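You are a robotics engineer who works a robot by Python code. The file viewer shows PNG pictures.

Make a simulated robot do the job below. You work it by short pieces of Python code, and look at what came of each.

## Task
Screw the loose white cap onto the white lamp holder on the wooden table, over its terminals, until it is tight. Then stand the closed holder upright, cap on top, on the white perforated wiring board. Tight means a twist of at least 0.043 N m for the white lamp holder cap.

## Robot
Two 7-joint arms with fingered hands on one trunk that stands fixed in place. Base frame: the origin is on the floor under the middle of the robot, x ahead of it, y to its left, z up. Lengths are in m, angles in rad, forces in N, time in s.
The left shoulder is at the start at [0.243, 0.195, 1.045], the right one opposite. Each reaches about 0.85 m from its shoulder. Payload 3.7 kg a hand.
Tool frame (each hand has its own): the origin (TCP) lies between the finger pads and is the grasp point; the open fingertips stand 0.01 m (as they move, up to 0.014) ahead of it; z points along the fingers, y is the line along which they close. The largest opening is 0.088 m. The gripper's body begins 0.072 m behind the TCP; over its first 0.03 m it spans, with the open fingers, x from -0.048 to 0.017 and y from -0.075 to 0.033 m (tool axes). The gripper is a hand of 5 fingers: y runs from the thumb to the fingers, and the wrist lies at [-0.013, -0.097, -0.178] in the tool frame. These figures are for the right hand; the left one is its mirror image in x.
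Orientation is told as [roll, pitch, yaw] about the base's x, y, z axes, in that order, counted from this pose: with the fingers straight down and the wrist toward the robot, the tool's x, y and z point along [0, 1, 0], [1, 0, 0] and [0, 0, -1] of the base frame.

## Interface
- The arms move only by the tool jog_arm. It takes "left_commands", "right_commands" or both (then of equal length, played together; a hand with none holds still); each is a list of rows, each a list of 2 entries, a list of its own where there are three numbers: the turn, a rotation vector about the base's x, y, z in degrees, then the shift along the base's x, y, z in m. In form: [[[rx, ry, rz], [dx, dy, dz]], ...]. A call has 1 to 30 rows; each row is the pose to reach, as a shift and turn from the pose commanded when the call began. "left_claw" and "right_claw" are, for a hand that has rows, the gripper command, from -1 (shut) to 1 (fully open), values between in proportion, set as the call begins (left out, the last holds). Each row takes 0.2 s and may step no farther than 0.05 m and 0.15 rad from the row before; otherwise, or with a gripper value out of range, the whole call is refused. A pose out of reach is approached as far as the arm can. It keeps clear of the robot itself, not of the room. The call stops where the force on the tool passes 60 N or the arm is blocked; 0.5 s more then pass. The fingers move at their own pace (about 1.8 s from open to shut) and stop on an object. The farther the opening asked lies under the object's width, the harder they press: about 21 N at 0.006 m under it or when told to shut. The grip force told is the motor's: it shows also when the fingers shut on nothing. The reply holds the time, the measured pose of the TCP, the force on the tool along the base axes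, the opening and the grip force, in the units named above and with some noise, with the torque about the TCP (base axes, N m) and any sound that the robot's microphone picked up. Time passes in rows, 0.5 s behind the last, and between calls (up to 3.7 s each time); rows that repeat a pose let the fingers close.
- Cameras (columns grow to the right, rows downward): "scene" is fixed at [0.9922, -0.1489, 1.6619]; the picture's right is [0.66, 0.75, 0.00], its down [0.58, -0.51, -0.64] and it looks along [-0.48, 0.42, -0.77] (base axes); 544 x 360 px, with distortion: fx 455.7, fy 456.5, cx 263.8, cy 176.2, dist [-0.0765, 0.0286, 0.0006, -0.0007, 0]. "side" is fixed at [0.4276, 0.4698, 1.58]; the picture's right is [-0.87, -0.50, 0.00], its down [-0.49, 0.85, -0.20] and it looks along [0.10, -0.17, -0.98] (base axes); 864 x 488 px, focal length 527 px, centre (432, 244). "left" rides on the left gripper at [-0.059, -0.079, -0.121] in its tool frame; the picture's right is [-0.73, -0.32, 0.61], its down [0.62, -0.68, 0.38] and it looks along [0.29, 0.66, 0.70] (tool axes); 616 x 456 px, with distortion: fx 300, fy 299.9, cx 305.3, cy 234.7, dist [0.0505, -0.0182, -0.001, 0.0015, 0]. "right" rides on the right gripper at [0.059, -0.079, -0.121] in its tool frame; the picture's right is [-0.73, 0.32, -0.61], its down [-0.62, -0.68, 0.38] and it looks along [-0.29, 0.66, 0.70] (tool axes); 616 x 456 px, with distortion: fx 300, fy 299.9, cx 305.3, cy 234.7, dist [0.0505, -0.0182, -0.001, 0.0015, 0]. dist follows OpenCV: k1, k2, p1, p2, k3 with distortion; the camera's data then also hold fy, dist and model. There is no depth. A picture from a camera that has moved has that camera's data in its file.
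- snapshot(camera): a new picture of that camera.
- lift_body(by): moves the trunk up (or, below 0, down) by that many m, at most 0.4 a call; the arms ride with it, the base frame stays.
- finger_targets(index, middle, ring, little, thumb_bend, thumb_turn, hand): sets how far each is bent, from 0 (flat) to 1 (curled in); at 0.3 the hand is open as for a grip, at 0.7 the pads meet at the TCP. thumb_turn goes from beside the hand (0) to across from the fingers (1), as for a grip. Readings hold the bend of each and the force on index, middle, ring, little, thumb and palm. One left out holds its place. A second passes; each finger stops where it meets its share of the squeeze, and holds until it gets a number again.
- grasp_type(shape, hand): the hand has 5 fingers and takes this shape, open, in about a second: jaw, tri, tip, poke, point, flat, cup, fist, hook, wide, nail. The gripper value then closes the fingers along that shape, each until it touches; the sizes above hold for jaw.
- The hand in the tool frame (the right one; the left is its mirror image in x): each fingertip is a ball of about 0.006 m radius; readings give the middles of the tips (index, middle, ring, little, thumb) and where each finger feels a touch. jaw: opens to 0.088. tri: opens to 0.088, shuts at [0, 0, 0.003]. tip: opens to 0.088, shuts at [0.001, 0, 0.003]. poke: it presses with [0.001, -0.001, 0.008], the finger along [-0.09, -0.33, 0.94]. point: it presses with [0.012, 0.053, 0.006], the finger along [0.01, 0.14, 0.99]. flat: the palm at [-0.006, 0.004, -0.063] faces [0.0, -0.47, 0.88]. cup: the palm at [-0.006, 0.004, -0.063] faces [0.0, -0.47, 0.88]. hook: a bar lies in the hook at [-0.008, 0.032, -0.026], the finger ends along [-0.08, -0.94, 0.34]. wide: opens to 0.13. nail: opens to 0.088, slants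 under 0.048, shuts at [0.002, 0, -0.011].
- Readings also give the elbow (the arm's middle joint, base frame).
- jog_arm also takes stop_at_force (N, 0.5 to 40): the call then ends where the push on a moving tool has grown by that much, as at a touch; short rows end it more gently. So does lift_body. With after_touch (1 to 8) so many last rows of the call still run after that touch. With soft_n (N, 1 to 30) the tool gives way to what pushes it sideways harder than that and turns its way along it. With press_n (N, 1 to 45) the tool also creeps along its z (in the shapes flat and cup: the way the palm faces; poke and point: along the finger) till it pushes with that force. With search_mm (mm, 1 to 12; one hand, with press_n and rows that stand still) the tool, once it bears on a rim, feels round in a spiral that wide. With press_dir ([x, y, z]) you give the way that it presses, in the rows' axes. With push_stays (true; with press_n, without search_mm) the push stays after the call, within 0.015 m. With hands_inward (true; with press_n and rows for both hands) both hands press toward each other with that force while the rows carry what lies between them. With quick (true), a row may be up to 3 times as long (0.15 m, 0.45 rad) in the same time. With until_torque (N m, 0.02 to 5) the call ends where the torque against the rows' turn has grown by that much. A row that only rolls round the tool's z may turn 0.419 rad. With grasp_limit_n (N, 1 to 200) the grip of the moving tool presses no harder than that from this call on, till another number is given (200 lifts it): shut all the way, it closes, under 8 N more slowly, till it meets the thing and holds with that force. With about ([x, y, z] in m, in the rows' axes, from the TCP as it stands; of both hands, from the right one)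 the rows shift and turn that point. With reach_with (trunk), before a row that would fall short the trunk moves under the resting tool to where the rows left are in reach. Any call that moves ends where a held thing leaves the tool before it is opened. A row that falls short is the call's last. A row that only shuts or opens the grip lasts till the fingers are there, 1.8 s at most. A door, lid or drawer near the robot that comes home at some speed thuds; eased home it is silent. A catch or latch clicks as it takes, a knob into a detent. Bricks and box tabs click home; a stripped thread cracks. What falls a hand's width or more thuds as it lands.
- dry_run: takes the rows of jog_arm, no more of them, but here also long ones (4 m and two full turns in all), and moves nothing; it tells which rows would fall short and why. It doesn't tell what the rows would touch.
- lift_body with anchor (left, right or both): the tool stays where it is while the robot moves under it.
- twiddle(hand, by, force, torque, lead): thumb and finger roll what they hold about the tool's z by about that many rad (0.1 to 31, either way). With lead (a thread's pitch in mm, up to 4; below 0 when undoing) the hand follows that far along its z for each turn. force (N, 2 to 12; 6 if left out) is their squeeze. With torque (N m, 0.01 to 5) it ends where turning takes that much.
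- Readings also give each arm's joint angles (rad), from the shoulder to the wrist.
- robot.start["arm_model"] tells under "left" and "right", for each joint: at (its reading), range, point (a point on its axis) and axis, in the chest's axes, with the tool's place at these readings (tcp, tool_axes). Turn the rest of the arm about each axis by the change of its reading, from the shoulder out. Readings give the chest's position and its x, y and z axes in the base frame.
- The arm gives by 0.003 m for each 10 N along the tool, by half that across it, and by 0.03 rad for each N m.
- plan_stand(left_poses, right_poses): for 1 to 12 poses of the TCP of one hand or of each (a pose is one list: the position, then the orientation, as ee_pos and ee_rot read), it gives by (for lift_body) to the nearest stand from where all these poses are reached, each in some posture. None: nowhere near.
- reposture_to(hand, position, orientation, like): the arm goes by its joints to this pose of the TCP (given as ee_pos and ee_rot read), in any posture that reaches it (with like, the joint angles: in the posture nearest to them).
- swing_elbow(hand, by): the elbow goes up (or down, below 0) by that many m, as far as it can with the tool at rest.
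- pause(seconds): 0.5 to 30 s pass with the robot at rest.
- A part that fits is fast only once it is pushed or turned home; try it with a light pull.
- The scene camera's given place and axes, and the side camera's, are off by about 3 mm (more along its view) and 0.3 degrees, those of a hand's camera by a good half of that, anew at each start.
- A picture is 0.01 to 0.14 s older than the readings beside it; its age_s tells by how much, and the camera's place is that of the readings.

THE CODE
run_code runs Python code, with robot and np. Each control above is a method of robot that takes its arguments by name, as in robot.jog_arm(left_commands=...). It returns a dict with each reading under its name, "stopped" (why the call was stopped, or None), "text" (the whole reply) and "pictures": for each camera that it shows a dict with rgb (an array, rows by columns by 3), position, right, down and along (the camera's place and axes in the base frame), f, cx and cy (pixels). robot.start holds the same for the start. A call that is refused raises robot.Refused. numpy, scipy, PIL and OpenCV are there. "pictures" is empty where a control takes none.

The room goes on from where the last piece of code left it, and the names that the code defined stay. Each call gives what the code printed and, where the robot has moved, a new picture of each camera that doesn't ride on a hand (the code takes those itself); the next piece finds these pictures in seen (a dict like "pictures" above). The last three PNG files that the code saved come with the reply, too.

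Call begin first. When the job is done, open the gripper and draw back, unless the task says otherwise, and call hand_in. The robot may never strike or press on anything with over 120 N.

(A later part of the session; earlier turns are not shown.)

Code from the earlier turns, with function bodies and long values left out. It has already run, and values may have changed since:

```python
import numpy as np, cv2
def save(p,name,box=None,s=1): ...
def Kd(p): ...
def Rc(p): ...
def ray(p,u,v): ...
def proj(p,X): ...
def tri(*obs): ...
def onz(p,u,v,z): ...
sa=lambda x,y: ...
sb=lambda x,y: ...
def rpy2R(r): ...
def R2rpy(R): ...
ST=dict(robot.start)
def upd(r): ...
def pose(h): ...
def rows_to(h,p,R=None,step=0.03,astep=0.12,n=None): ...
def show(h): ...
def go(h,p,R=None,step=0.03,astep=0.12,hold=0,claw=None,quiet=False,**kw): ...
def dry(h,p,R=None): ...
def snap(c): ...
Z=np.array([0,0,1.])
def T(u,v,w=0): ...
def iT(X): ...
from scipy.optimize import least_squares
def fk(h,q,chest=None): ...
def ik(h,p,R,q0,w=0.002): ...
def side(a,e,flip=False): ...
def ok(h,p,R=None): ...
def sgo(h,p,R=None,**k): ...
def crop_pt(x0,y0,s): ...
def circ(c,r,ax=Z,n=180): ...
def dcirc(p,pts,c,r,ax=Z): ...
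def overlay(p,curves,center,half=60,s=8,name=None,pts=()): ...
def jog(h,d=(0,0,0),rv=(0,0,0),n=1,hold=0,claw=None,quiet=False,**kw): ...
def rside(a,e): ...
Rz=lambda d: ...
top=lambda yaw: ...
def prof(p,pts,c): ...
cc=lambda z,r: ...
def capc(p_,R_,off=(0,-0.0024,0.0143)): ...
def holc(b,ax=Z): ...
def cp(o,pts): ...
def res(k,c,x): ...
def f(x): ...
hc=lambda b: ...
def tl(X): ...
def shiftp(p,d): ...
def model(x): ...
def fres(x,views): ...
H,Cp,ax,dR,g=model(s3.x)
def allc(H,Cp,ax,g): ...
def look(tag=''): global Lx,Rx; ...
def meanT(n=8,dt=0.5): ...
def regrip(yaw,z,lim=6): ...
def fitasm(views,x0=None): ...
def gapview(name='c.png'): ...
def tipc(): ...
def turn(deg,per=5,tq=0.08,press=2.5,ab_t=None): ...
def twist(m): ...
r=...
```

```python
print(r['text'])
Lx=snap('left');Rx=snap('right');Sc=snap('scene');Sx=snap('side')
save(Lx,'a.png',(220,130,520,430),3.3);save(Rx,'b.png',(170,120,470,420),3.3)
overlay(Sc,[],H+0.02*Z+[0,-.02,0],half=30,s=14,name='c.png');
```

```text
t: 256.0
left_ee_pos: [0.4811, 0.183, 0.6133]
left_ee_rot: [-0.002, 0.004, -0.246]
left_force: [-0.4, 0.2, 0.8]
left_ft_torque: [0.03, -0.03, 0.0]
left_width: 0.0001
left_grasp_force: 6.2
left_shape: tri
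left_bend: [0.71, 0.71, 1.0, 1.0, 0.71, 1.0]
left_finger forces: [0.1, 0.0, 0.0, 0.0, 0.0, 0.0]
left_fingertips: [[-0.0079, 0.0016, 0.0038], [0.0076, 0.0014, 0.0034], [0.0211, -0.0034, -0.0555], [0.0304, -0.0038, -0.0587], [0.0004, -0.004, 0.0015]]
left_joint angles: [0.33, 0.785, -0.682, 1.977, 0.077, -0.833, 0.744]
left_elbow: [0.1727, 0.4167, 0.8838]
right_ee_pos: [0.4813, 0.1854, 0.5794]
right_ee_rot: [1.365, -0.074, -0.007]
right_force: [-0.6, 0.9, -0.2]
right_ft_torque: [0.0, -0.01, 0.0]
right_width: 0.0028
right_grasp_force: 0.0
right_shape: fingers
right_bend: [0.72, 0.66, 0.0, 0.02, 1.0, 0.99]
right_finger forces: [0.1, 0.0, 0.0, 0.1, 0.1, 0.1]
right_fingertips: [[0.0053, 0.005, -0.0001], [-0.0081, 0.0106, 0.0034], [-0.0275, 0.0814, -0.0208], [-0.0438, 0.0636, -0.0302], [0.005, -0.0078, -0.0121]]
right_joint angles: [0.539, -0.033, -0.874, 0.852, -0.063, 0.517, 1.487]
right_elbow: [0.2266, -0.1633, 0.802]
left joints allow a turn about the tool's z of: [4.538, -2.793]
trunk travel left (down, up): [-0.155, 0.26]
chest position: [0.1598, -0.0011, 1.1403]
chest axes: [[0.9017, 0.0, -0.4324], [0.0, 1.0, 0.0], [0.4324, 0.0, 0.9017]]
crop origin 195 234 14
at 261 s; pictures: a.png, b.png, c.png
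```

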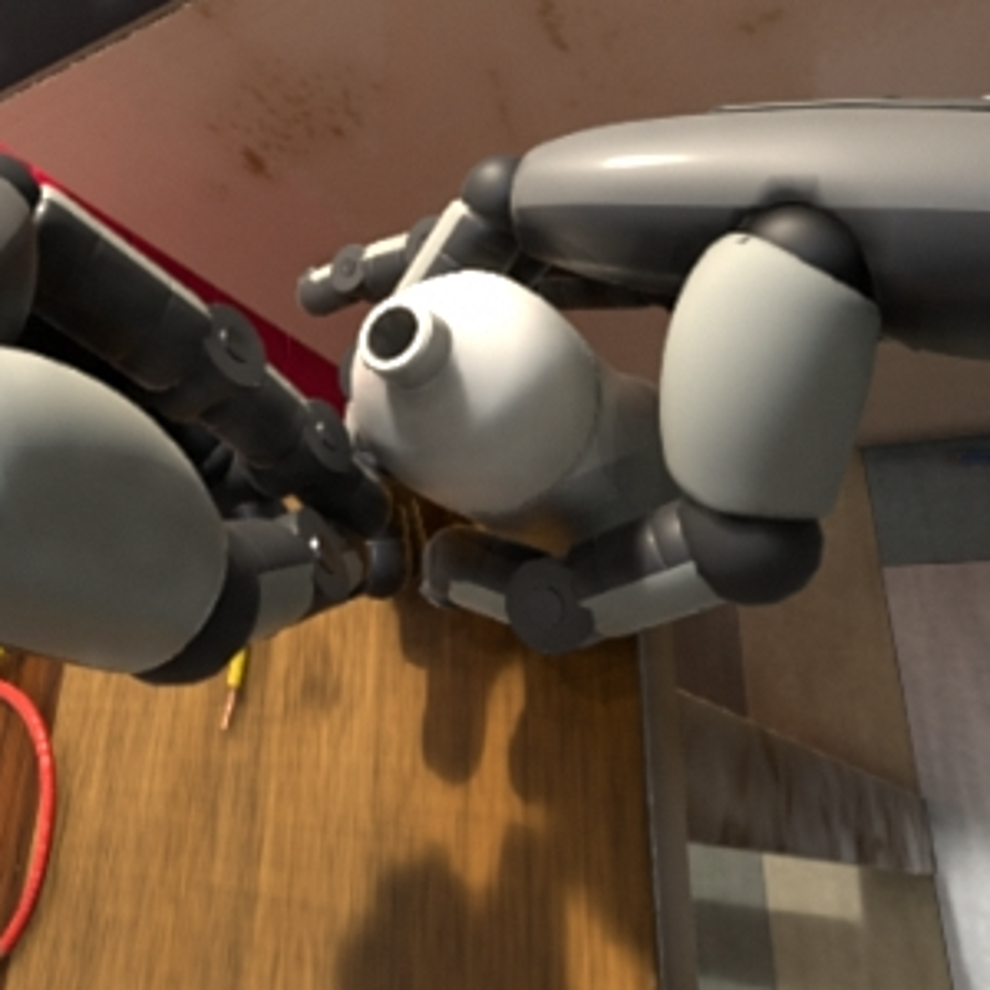

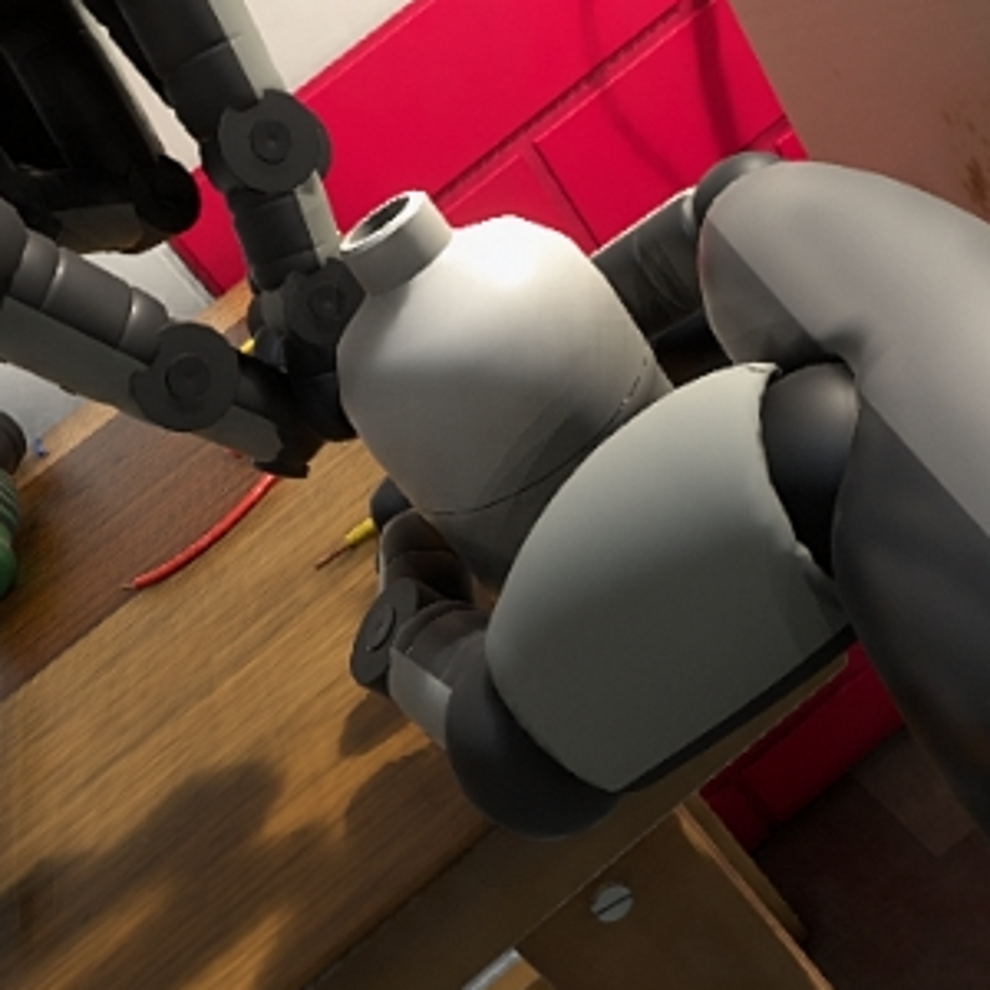

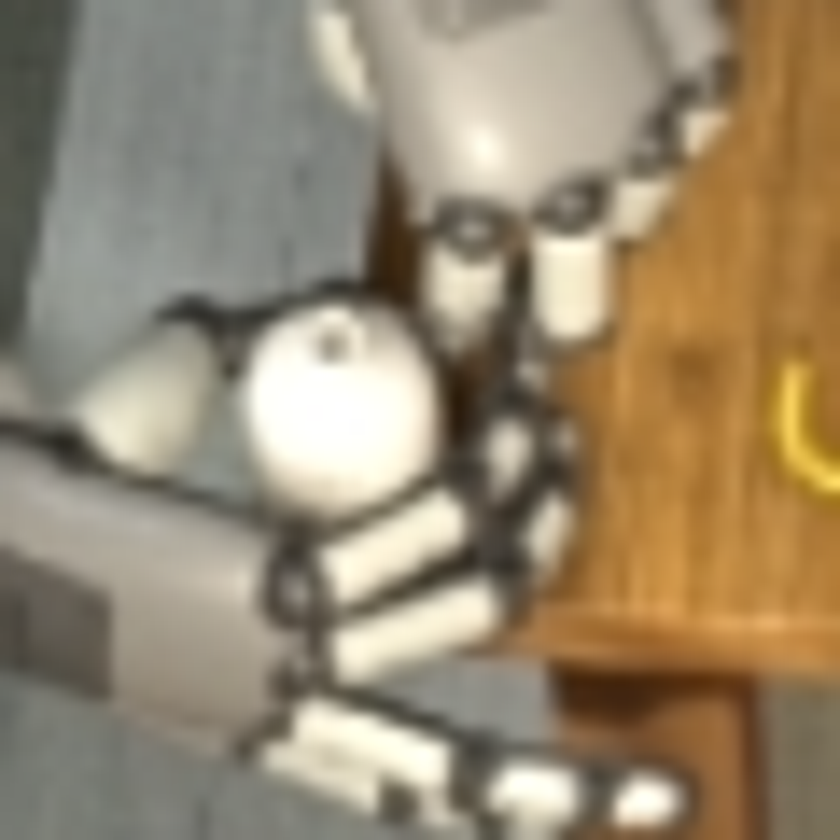

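```python
oL=(220,130,3.3);oR=(170,120,3.3)
def fitasm(views,x0=None,zb=0.5586):
    def f(x):
        B=x[:3];a=np.array([x[3],x[4],1.]);a/=np.linalg.norm(a);out=[]
        for p,o,isR in views:
            if isR:p=shiftp(p,x[5:8])
            if 'nipc' in o: out+=list(proj(p,B+(0.0398+0.0298)*a)-np.array(o['nipc'][0]))
            if 'rim' in o: out+=list(dcirc(p,o['rim'],B+0.0398*a,.0178,a))
            if 'base' in o: out+=list(dcirc(p,o['base'],B,.0212,a))
        return np.r_[out,(x[5:8]-dR)/0.003,(B[2]-zb)/0.003]
    s=least_squares(f,np.r_[H if x0 is None else x0,0,0,dR],x_scale=[.001]*3+[.03]*2+[.001]*3,jac='3-point');print(s.x,s.fun.round(1));return s.x
xa=fitasm([(Lx,dict(nipc=cp(oL,[(393,334)]),rim=cp(oL,[(597,365),(600,410),(585,455),(545,498),(505,518)])),0),
 (Rx,dict(nipc=cp(oR,[(380,220)]),rim=cp(oR,[(430,512),(480,508),(540,480),(610,420),(645,362)])),1)],x0=[0.481,0.155,0.5586])
a=np.array([xa[3],xa[4],1]);ref=[circ(xa[:3],.0212,a),circ(xa[:3]+.0398*a,.0178,a),circ(xa[:3]+.0696*a,.0058,a),np.array([T(0.004,0.1,.005),T(0.004,-.002,.005),T(0.1,-.002,.005)])]
overlay(Lx,ref,xa[:3]+0.04*Z,half=110,s=4.5,name='a.png');overlay(shiftp(Rx,xa[5:8]),ref,xa[:3]+0.03*Z,half=130,s=4,name='b.png')
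print(iT(xa[:3]));p_,R_=pose('right');print('in right tool',R_.T@(xa[:3]+0.022*a-p_))
```

```text
[ 0.4804  0.1529  0.5593  0.0155 -0.005  -0.0021  0.0017 -0.0019] [-0.   0.5  0.2  0.3  0.1  0.1  0.6  0.2 -0.2  0.2  0.2  0.1  0.4  0.3
  0.1 -0.2  0.3  0.2]
crop origin 259 144 4.5
crop origin 207 131 4
[0.0126 0.0163 0.0063]
in right tool [-0.0048 -0.0003 -0.0323]
at 261 s; pictures: a.png, b.png
```

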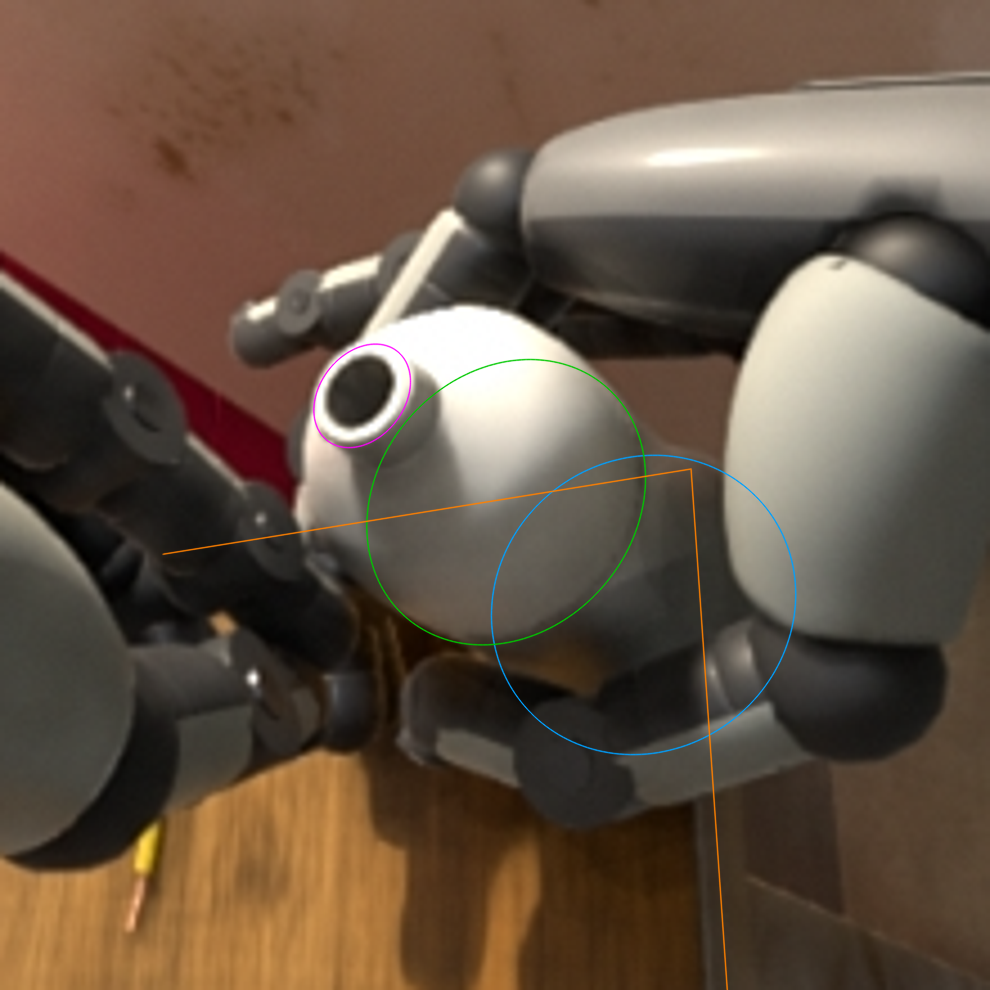

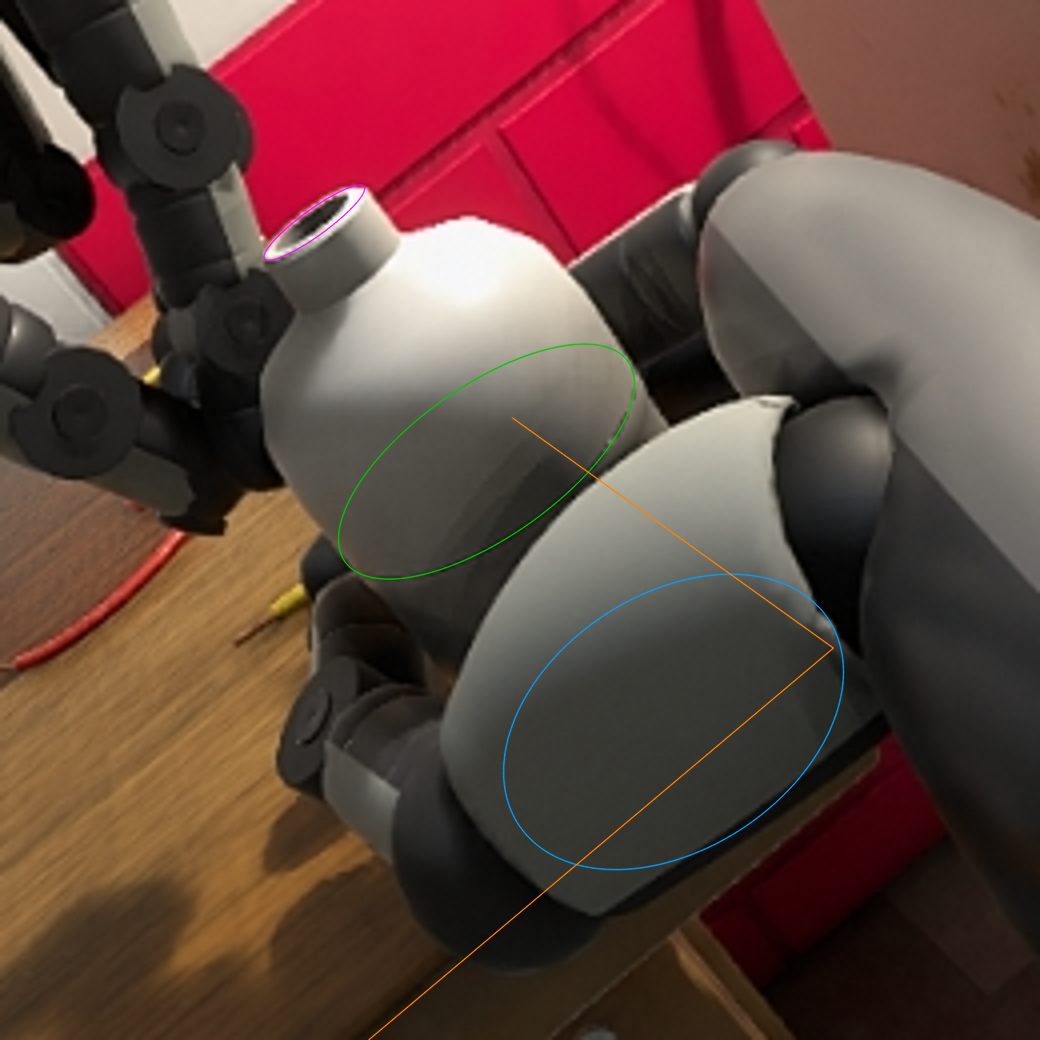

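```python
cL=crop_pt(220,130,3.3);cR=crop_pt(170,120,3.3);Rs=shiftp(Rx,xa[5:8])
print('thumb MCP',tri((Lx,*cL(755,550)),(Rs,*cR(535,750))),'thumb base',tri((Lx,*cL(800,265)),(Rs,*cR(830,440))),'idx MCP',tri((Lx,*cL(497,192)),(Rs,*cR(745,200))))
jog('left',(0,0.008,0.002),n=3)
jog('left',(0,0,0.032),n=4)
B=xa[:3].copy();capc_=B+0.052*a
Rl=top(5);pL=np.array([capc_[0],capc_[1],0.648])-Rl@np.array([0.0019,0.0005,0])
sgo('left',pL,Rl,step=0.01,astep=0.08,claw=0.05,hold=4)
print(ST['left_fingertips'])
Lx=snap('left');Rx=snap('right')
overlay(Lx,ref,B+0.06*Z,half=110,s=4.5,name='a.png');overlay(shiftp(Rx,xa[5:8]),ref,B+0.06*Z,half=130,s=4,name='b.png')
```

```text
thumb MCP (array([0.4422, 0.1444, 0.5856]), [0.0003, 0.0003]) thumb base (array([0.4582, 0.1102, 0.6015]), [0.0008, 0.0008]) idx MCP (array([0.5058, 0.124 , 0.6036]), [0.0002, 0.0002])
left pos [0.4808, 0.1935, 0.6158] rot [-0.001, 0.002, -0.248] F [-1.1, -0.2, -0.4] T [0.03, 0.01, 0.02] w 0.0001 g 6.7 ff [0.0, 0.1, 0.0, 0.1, 0.1, 0.0] 
   q [0.325, 0.813, -0.672, 1.984, 0.094, -0.817, 0.744] elbow [0.1696, 0.4236, 0.8897] stopped None
  >> left joints allow a turn about the tool's z of: [4.538, -2.793]
left pos [0.4804, 0.191, 0.6475] rot [-0.002, 0.002, -0.248] F [0.3, 0.3, 0.8] T [0.0, 0.01, -0.02] w 0.0001 g 6.4 ff [0.0, 0.0, 0.0, 0.1, 0.1, 0.1] 
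   q [0.326, 0.853, -0.649, 2.086, 0.134, -0.895, 0.745] elbow [0.1717, 0.4328, 0.9002] stopped None
  >> left joints allow a turn about the tool's z of: [4.538, -2.618]
left pos [0.4813, 0.1519, 0.6475] rot [0.006, -0.004, 0.09] F [-0.5, -0.6, -1.1] T [-0.01, 0.02, -0.01] w 0.046 g 0.0 ff [0.0, 0.1, 0.0, 0.0, 0.0, 0.0] 
   q [0.29, 0.581, -0.634, 2.098, -0.168, -1.201, 0.963] elbow [0.1581, 0.3627, 0.8466] stopped None
[[-0.0072, 0.0285, 0.0036], [0.0072, 0.0292, 0.0044], [0.0209, -0.0067, -0.0469], [0.0302, -0.0067, -0.0526], [-0.0005, -0.0304, 0.0033]]
crop origin 233 196 4.5
crop origin 167 77 4
at 265 s; pictures: scene, side, a.png, b.png
```

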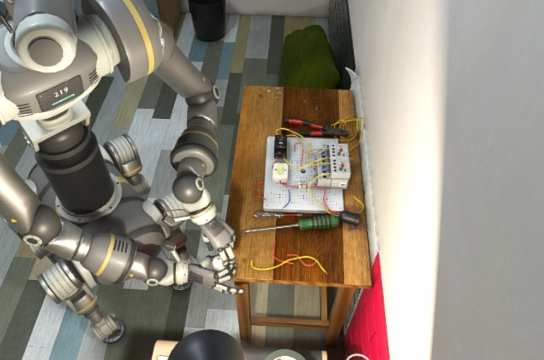

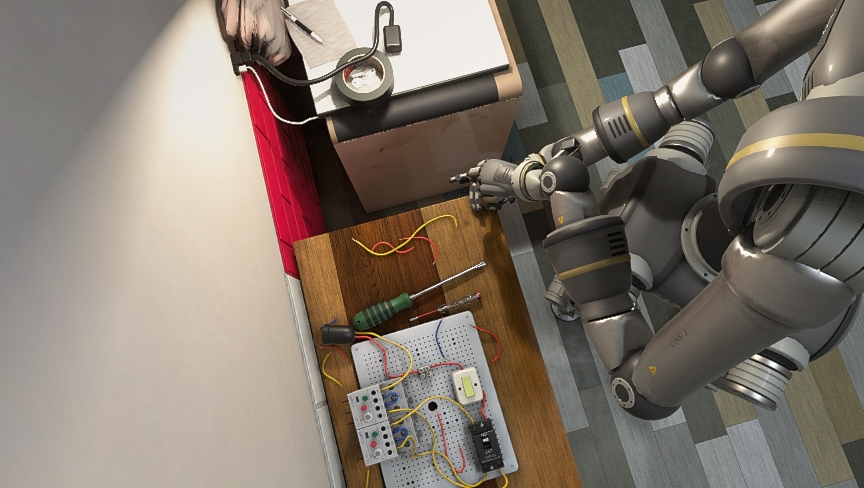

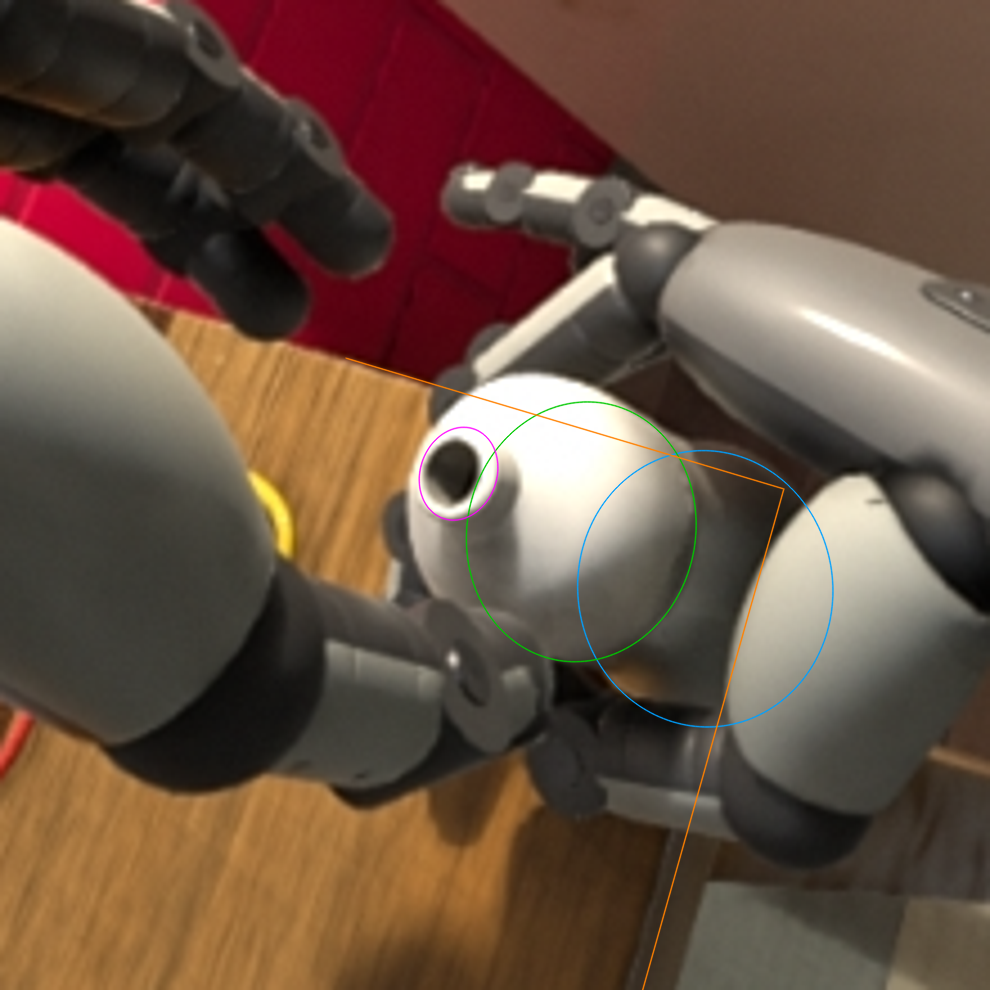

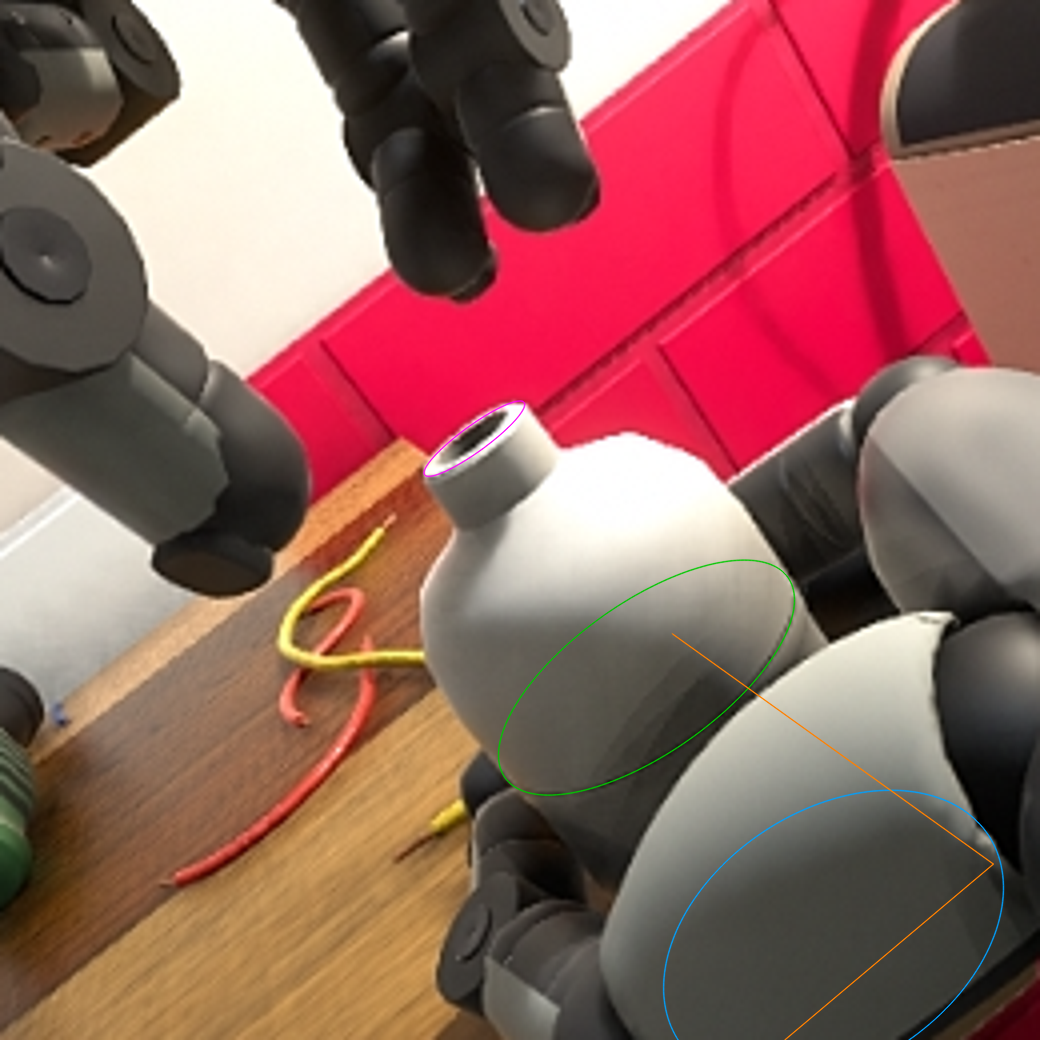

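```python
jog('right',(0,0,-0.003),n=4,hold=1,stop_at_force=1.5)
p_,R_=pose('left')
jog('left',(0,0.0003,-0.012),rv=(0,0,10),n=4,hold=1)
p_,R_=pose('left')
jog('left',(0,0,0.6138-p_[2]),n=14,hold=1,stop_at_force=1.5)
Lx=snap('left');Rx=snap('right')
overlay(Lx,ref,B+0.05*Z,half=110,s=4.5,name='a.png');overlay(shiftp(Rx,xa[5:8]),ref,B+0.05*Z,half=130,s=4,name='b.png')
print(ST['left_finger forces'],ST['right_finger forces'])
```

```text
right pos [0.4817, 0.1856, 0.5763] rot [1.365, -0.074, -0.007] F [-0.7, 0.8, 0.4] T [0.01, 0.02, 0.0] w 0.0028 g 0.2 ff [0.1, 0.1, 0.1, 0.0, 0.2, 0.0] 
   q [0.553, -0.03, -0.906, 0.838, -0.005, 0.525, 1.456] elbow [0.2304, -0.166, 0.8043] stopped None
  >> right joints allow a turn about the tool's z of: [2.793, -0.349]
left pos [0.4813, 0.1498, 0.6351] rot [0.002, 0.0, 0.262] F [-0.1, -0.2, -0.5] T [-0.03, 0.01, 0.02] w 0.046 g 0.0 ff [0.1, 0.0, 0.0, 0.0, 0.0, 0.0] 
   q [0.267, 0.489, -0.604, 2.053, -0.278, -1.265, 1.063] elbow [0.1481, 0.3363, 0.8264] stopped None
  >> left joints allow a turn about the tool's z of: [5.236, -2.094]
left pos [0.4829, 0.1524, 0.6143] rot [0.002, 0.0, 0.263] F [0.2, -0.7, 0.7] T [-0.01, 0.01, -0.01] w 0.046 g 0.0 ff [0.0, 0.1, 0.0, 0.1, 0.0, 0.1] 
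   q [0.265, 0.471, -0.609, 1.984, -0.298, -1.206, 1.082] elbow [0.1475, 0.3284, 0.8273] stopped None
  >> left joints allow a turn about the tool's z of: [5.061, -2.094]
crop origin 212 187 4.5
crop origin 178 90 4
[0.0, 0.1, 0.0, 0.1, 0.0, 0.1] [0.2, 0.0, 0.0, 0.0, 0.1, 0.1]
at 271 s; pictures: scene, side, a.png, b.png
```

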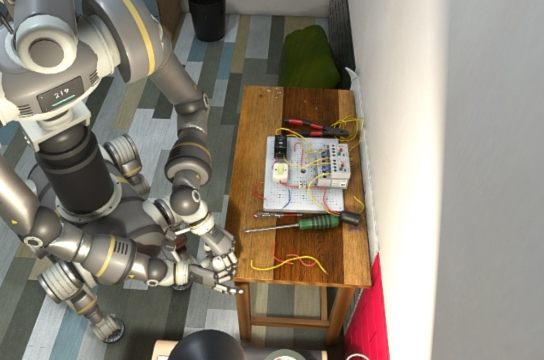

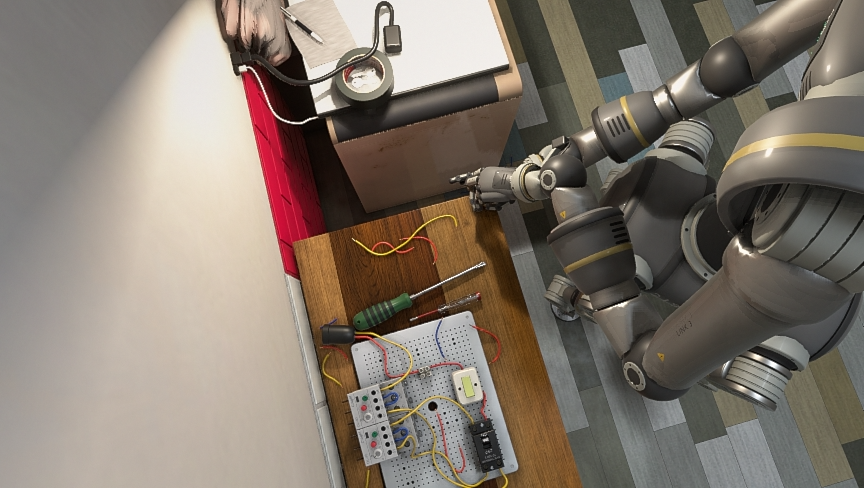

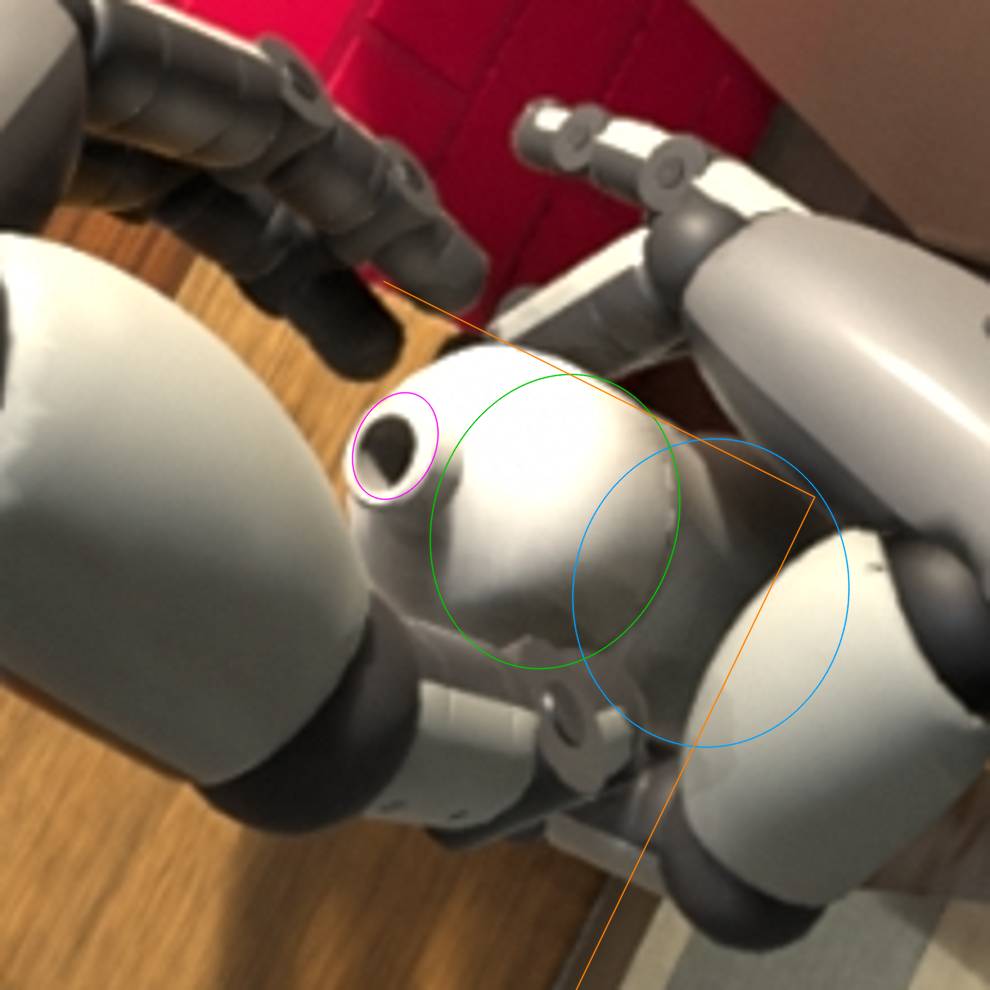

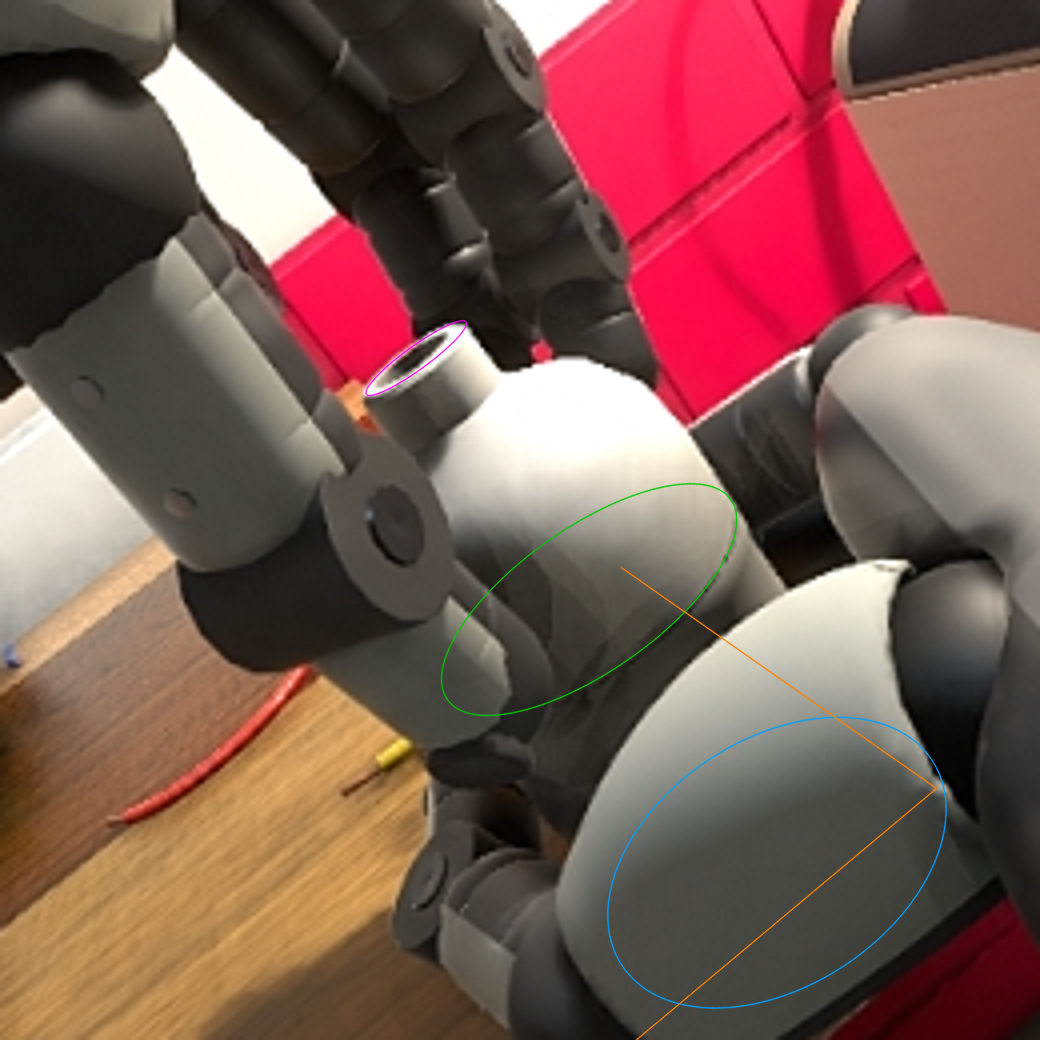

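```python
jog('left',(-0.0005,-0.0005,-0.0022),n=3,hold=1,stop_at_force=1.5)
jog('left',hold=9,claw=-1,grasp_limit_n=7)
print(ST['left_fingertips'],ST.get('left_touch'),ST['left_mean force'],ST['right_finger forces'])
Lx=snap('left');Rx=snap('right')
overlay(Lx,ref,B+0.05*Z,half=110,s=4.5,name='a.png');overlay(shiftp(Rx,xa[5:8]),ref,B+0.05*Z,half=130,s=4,name='b.png')
```

```text
left pos [0.482, 0.1507, 0.6118] rot [0.002, 0.0, 0.263] F [-0.2, 0.0, -0.9] T [0.0, -0.01, 0.04] w 0.046 g 0.1 ff [0.1, 0.0, 0.0, 0.1, 0.1, 0.0] 
   q [0.264, 0.468, -0.611, 1.976, -0.305, -1.201, 1.086] elbow [0.1444, 0.3308, 0.8247] stopped None
  >> left joints allow a turn about the tool's z of: [5.061, -2.094]
left pos [0.482, 0.1508, 0.612] rot [0.002, 0.0, 0.263] F [-0.6, -0.3, -0.7] T [-0.01, 0.0, -0.01] w 0.0273 g 5.0 ff [2.5, 3.0, 0.1, 0.1, 4.7, 0.0] 
   q [0.262, 0.468, -0.611, 1.976, -0.305, -1.199, 1.086] elbow [0.1444, 0.3308, 0.8247] stopped None
  >> left joints allow a turn about the tool's z of: [5.061, -2.094]
[[-0.0064, 0.0187, 0.004], [0.0068, 0.0189, 0.0034], [0.0214, -0.0055, -0.0531], [0.0303, -0.0065, -0.0584], [-0.0012, -0.0228, 0.004]] [[-0.0074, 0.0159, 0.0053], [0.0072, 0.0151, 0.003], None, None, [-0.0003, -0.0179, 0.0037]] [-0.17, -0.24, 0.42] [0.0, 0.0, 0.1, 0.1, 0.2, 0.1]
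crop origin 206 186 4.5
crop origin 178 89 4
at 275 s; pictures: scene, side, a.png, b.png
```

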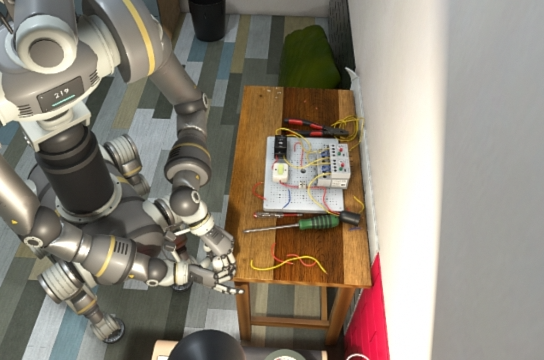

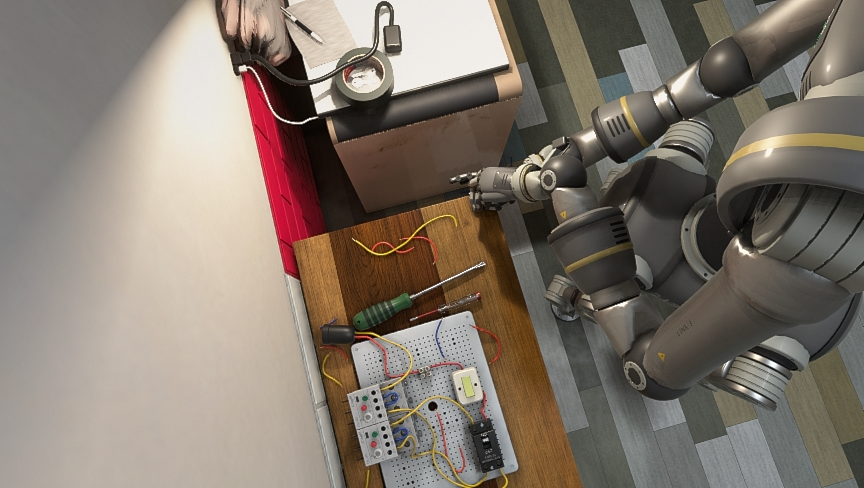

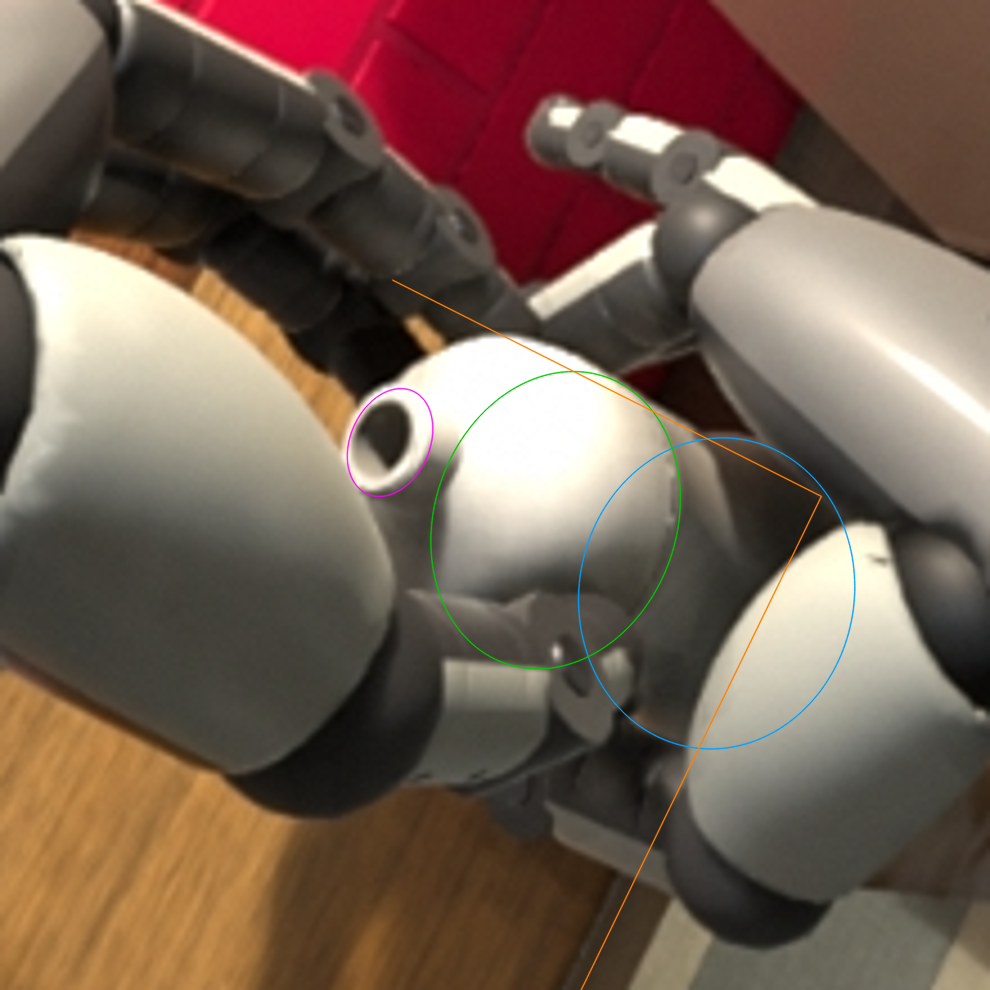

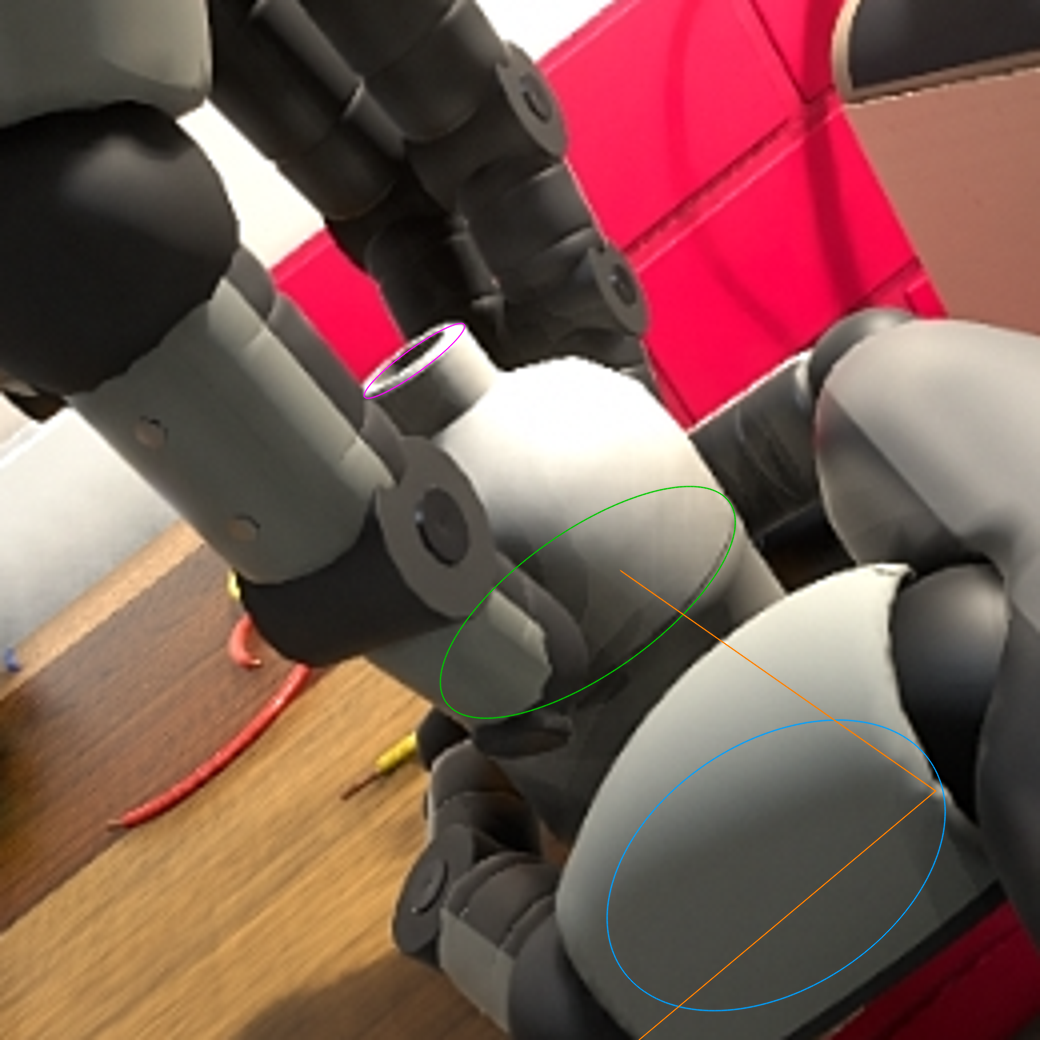

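```python
r=upd(robot.finger_targets(index=0.33,middle=0.33,thumb_bend=0.3,hand='right'));print(ST['right_bend'],ST['right_finger forces'],ST['right_fingertips'])
for i in range(4):
    r=upd(robot.pause(seconds=1.5));print(ST['right_bend'],ST['right_finger forces'],ST['right_mean force'],ST['left_mean force'],ST['left_width'],[ST['right_fingertips'][j] for j in(0,1,4)])
Lx=snap('left');Rx=snap('right')
overlay(Lx,ref,B+0.05*Z,half=130,s=3.8,name='a.png');overlay(shiftp(Rx,xa[5:8]),ref,B+0.05*Z,half=150,s=3.3,name='b.png')
```

```text
[0.41, 0.41, 0.0, 0.02, 0.46, 0.99] [0.0, 0.1, 0.0, 0.0, 0.0, 0.0] [[0.0051, 0.0359, 0.005], [-0.0091, 0.0372, 0.0043], [-0.0275, 0.0814, -0.0208], [-0.0438, 0.0636, -0.0302], [0.0002, -0.0317, 0.0046]]
[0.33, 0.33, 0.0, 0.02, 0.33, 1.0] [0.0, 0.0, 0.0, 0.1, 0.1, 0.0] [-0.05, -0.04, -0.1] [-0.02, -0.17, -0.04] 0.0279 [[0.0051, 0.0471, 0.0031], [-0.0087, 0.046, 0.0031], [-0.0021, -0.0495, 0.0013]]
[0.33, 0.33, 0.0, 0.02, 0.33, 1.0] [0.0, 0.0, 0.0, 0.0, 0.0, 0.0] [-0.2, -0.21, -0.03] [-0.29, -0.1, 0.33] 0.0279 [[0.0051, 0.0471, 0.0031], [-0.0087, 0.046, 0.0031], [-0.0021, -0.0495, 0.0013]]
[0.33, 0.33, 0.0, 0.02, 0.33, 1.0] [0.0, 0.0, 0.0, 0.0, 0.1, 0.0] [0.17, 0.12, 0.13] [-0.11, -0.08, 0.45] 0.0279 [[0.0051, 0.0471, 0.0031], [-0.0087, 0.046, 0.0031], [-0.0021, -0.0495, 0.0013]]
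[0.33, 0.33, 0.0, 0.02, 0.33, 1.0] [0.0, 0.0, 0.0, 0.1, 0.0, 0.0] [-0.08, 0.03, -0.04] [-0.1, 0.1, 0.31] 0.0279 [[0.0051, 0.0471, 0.0031], [-0.0087, 0.046, 0.0031], [-0.0021, -0.0495, 0.0013]]
crop origin 185 166 3.8
crop origin 158 70 3.3
at 282 s; pictures: scene, side, a.png, b.png
```

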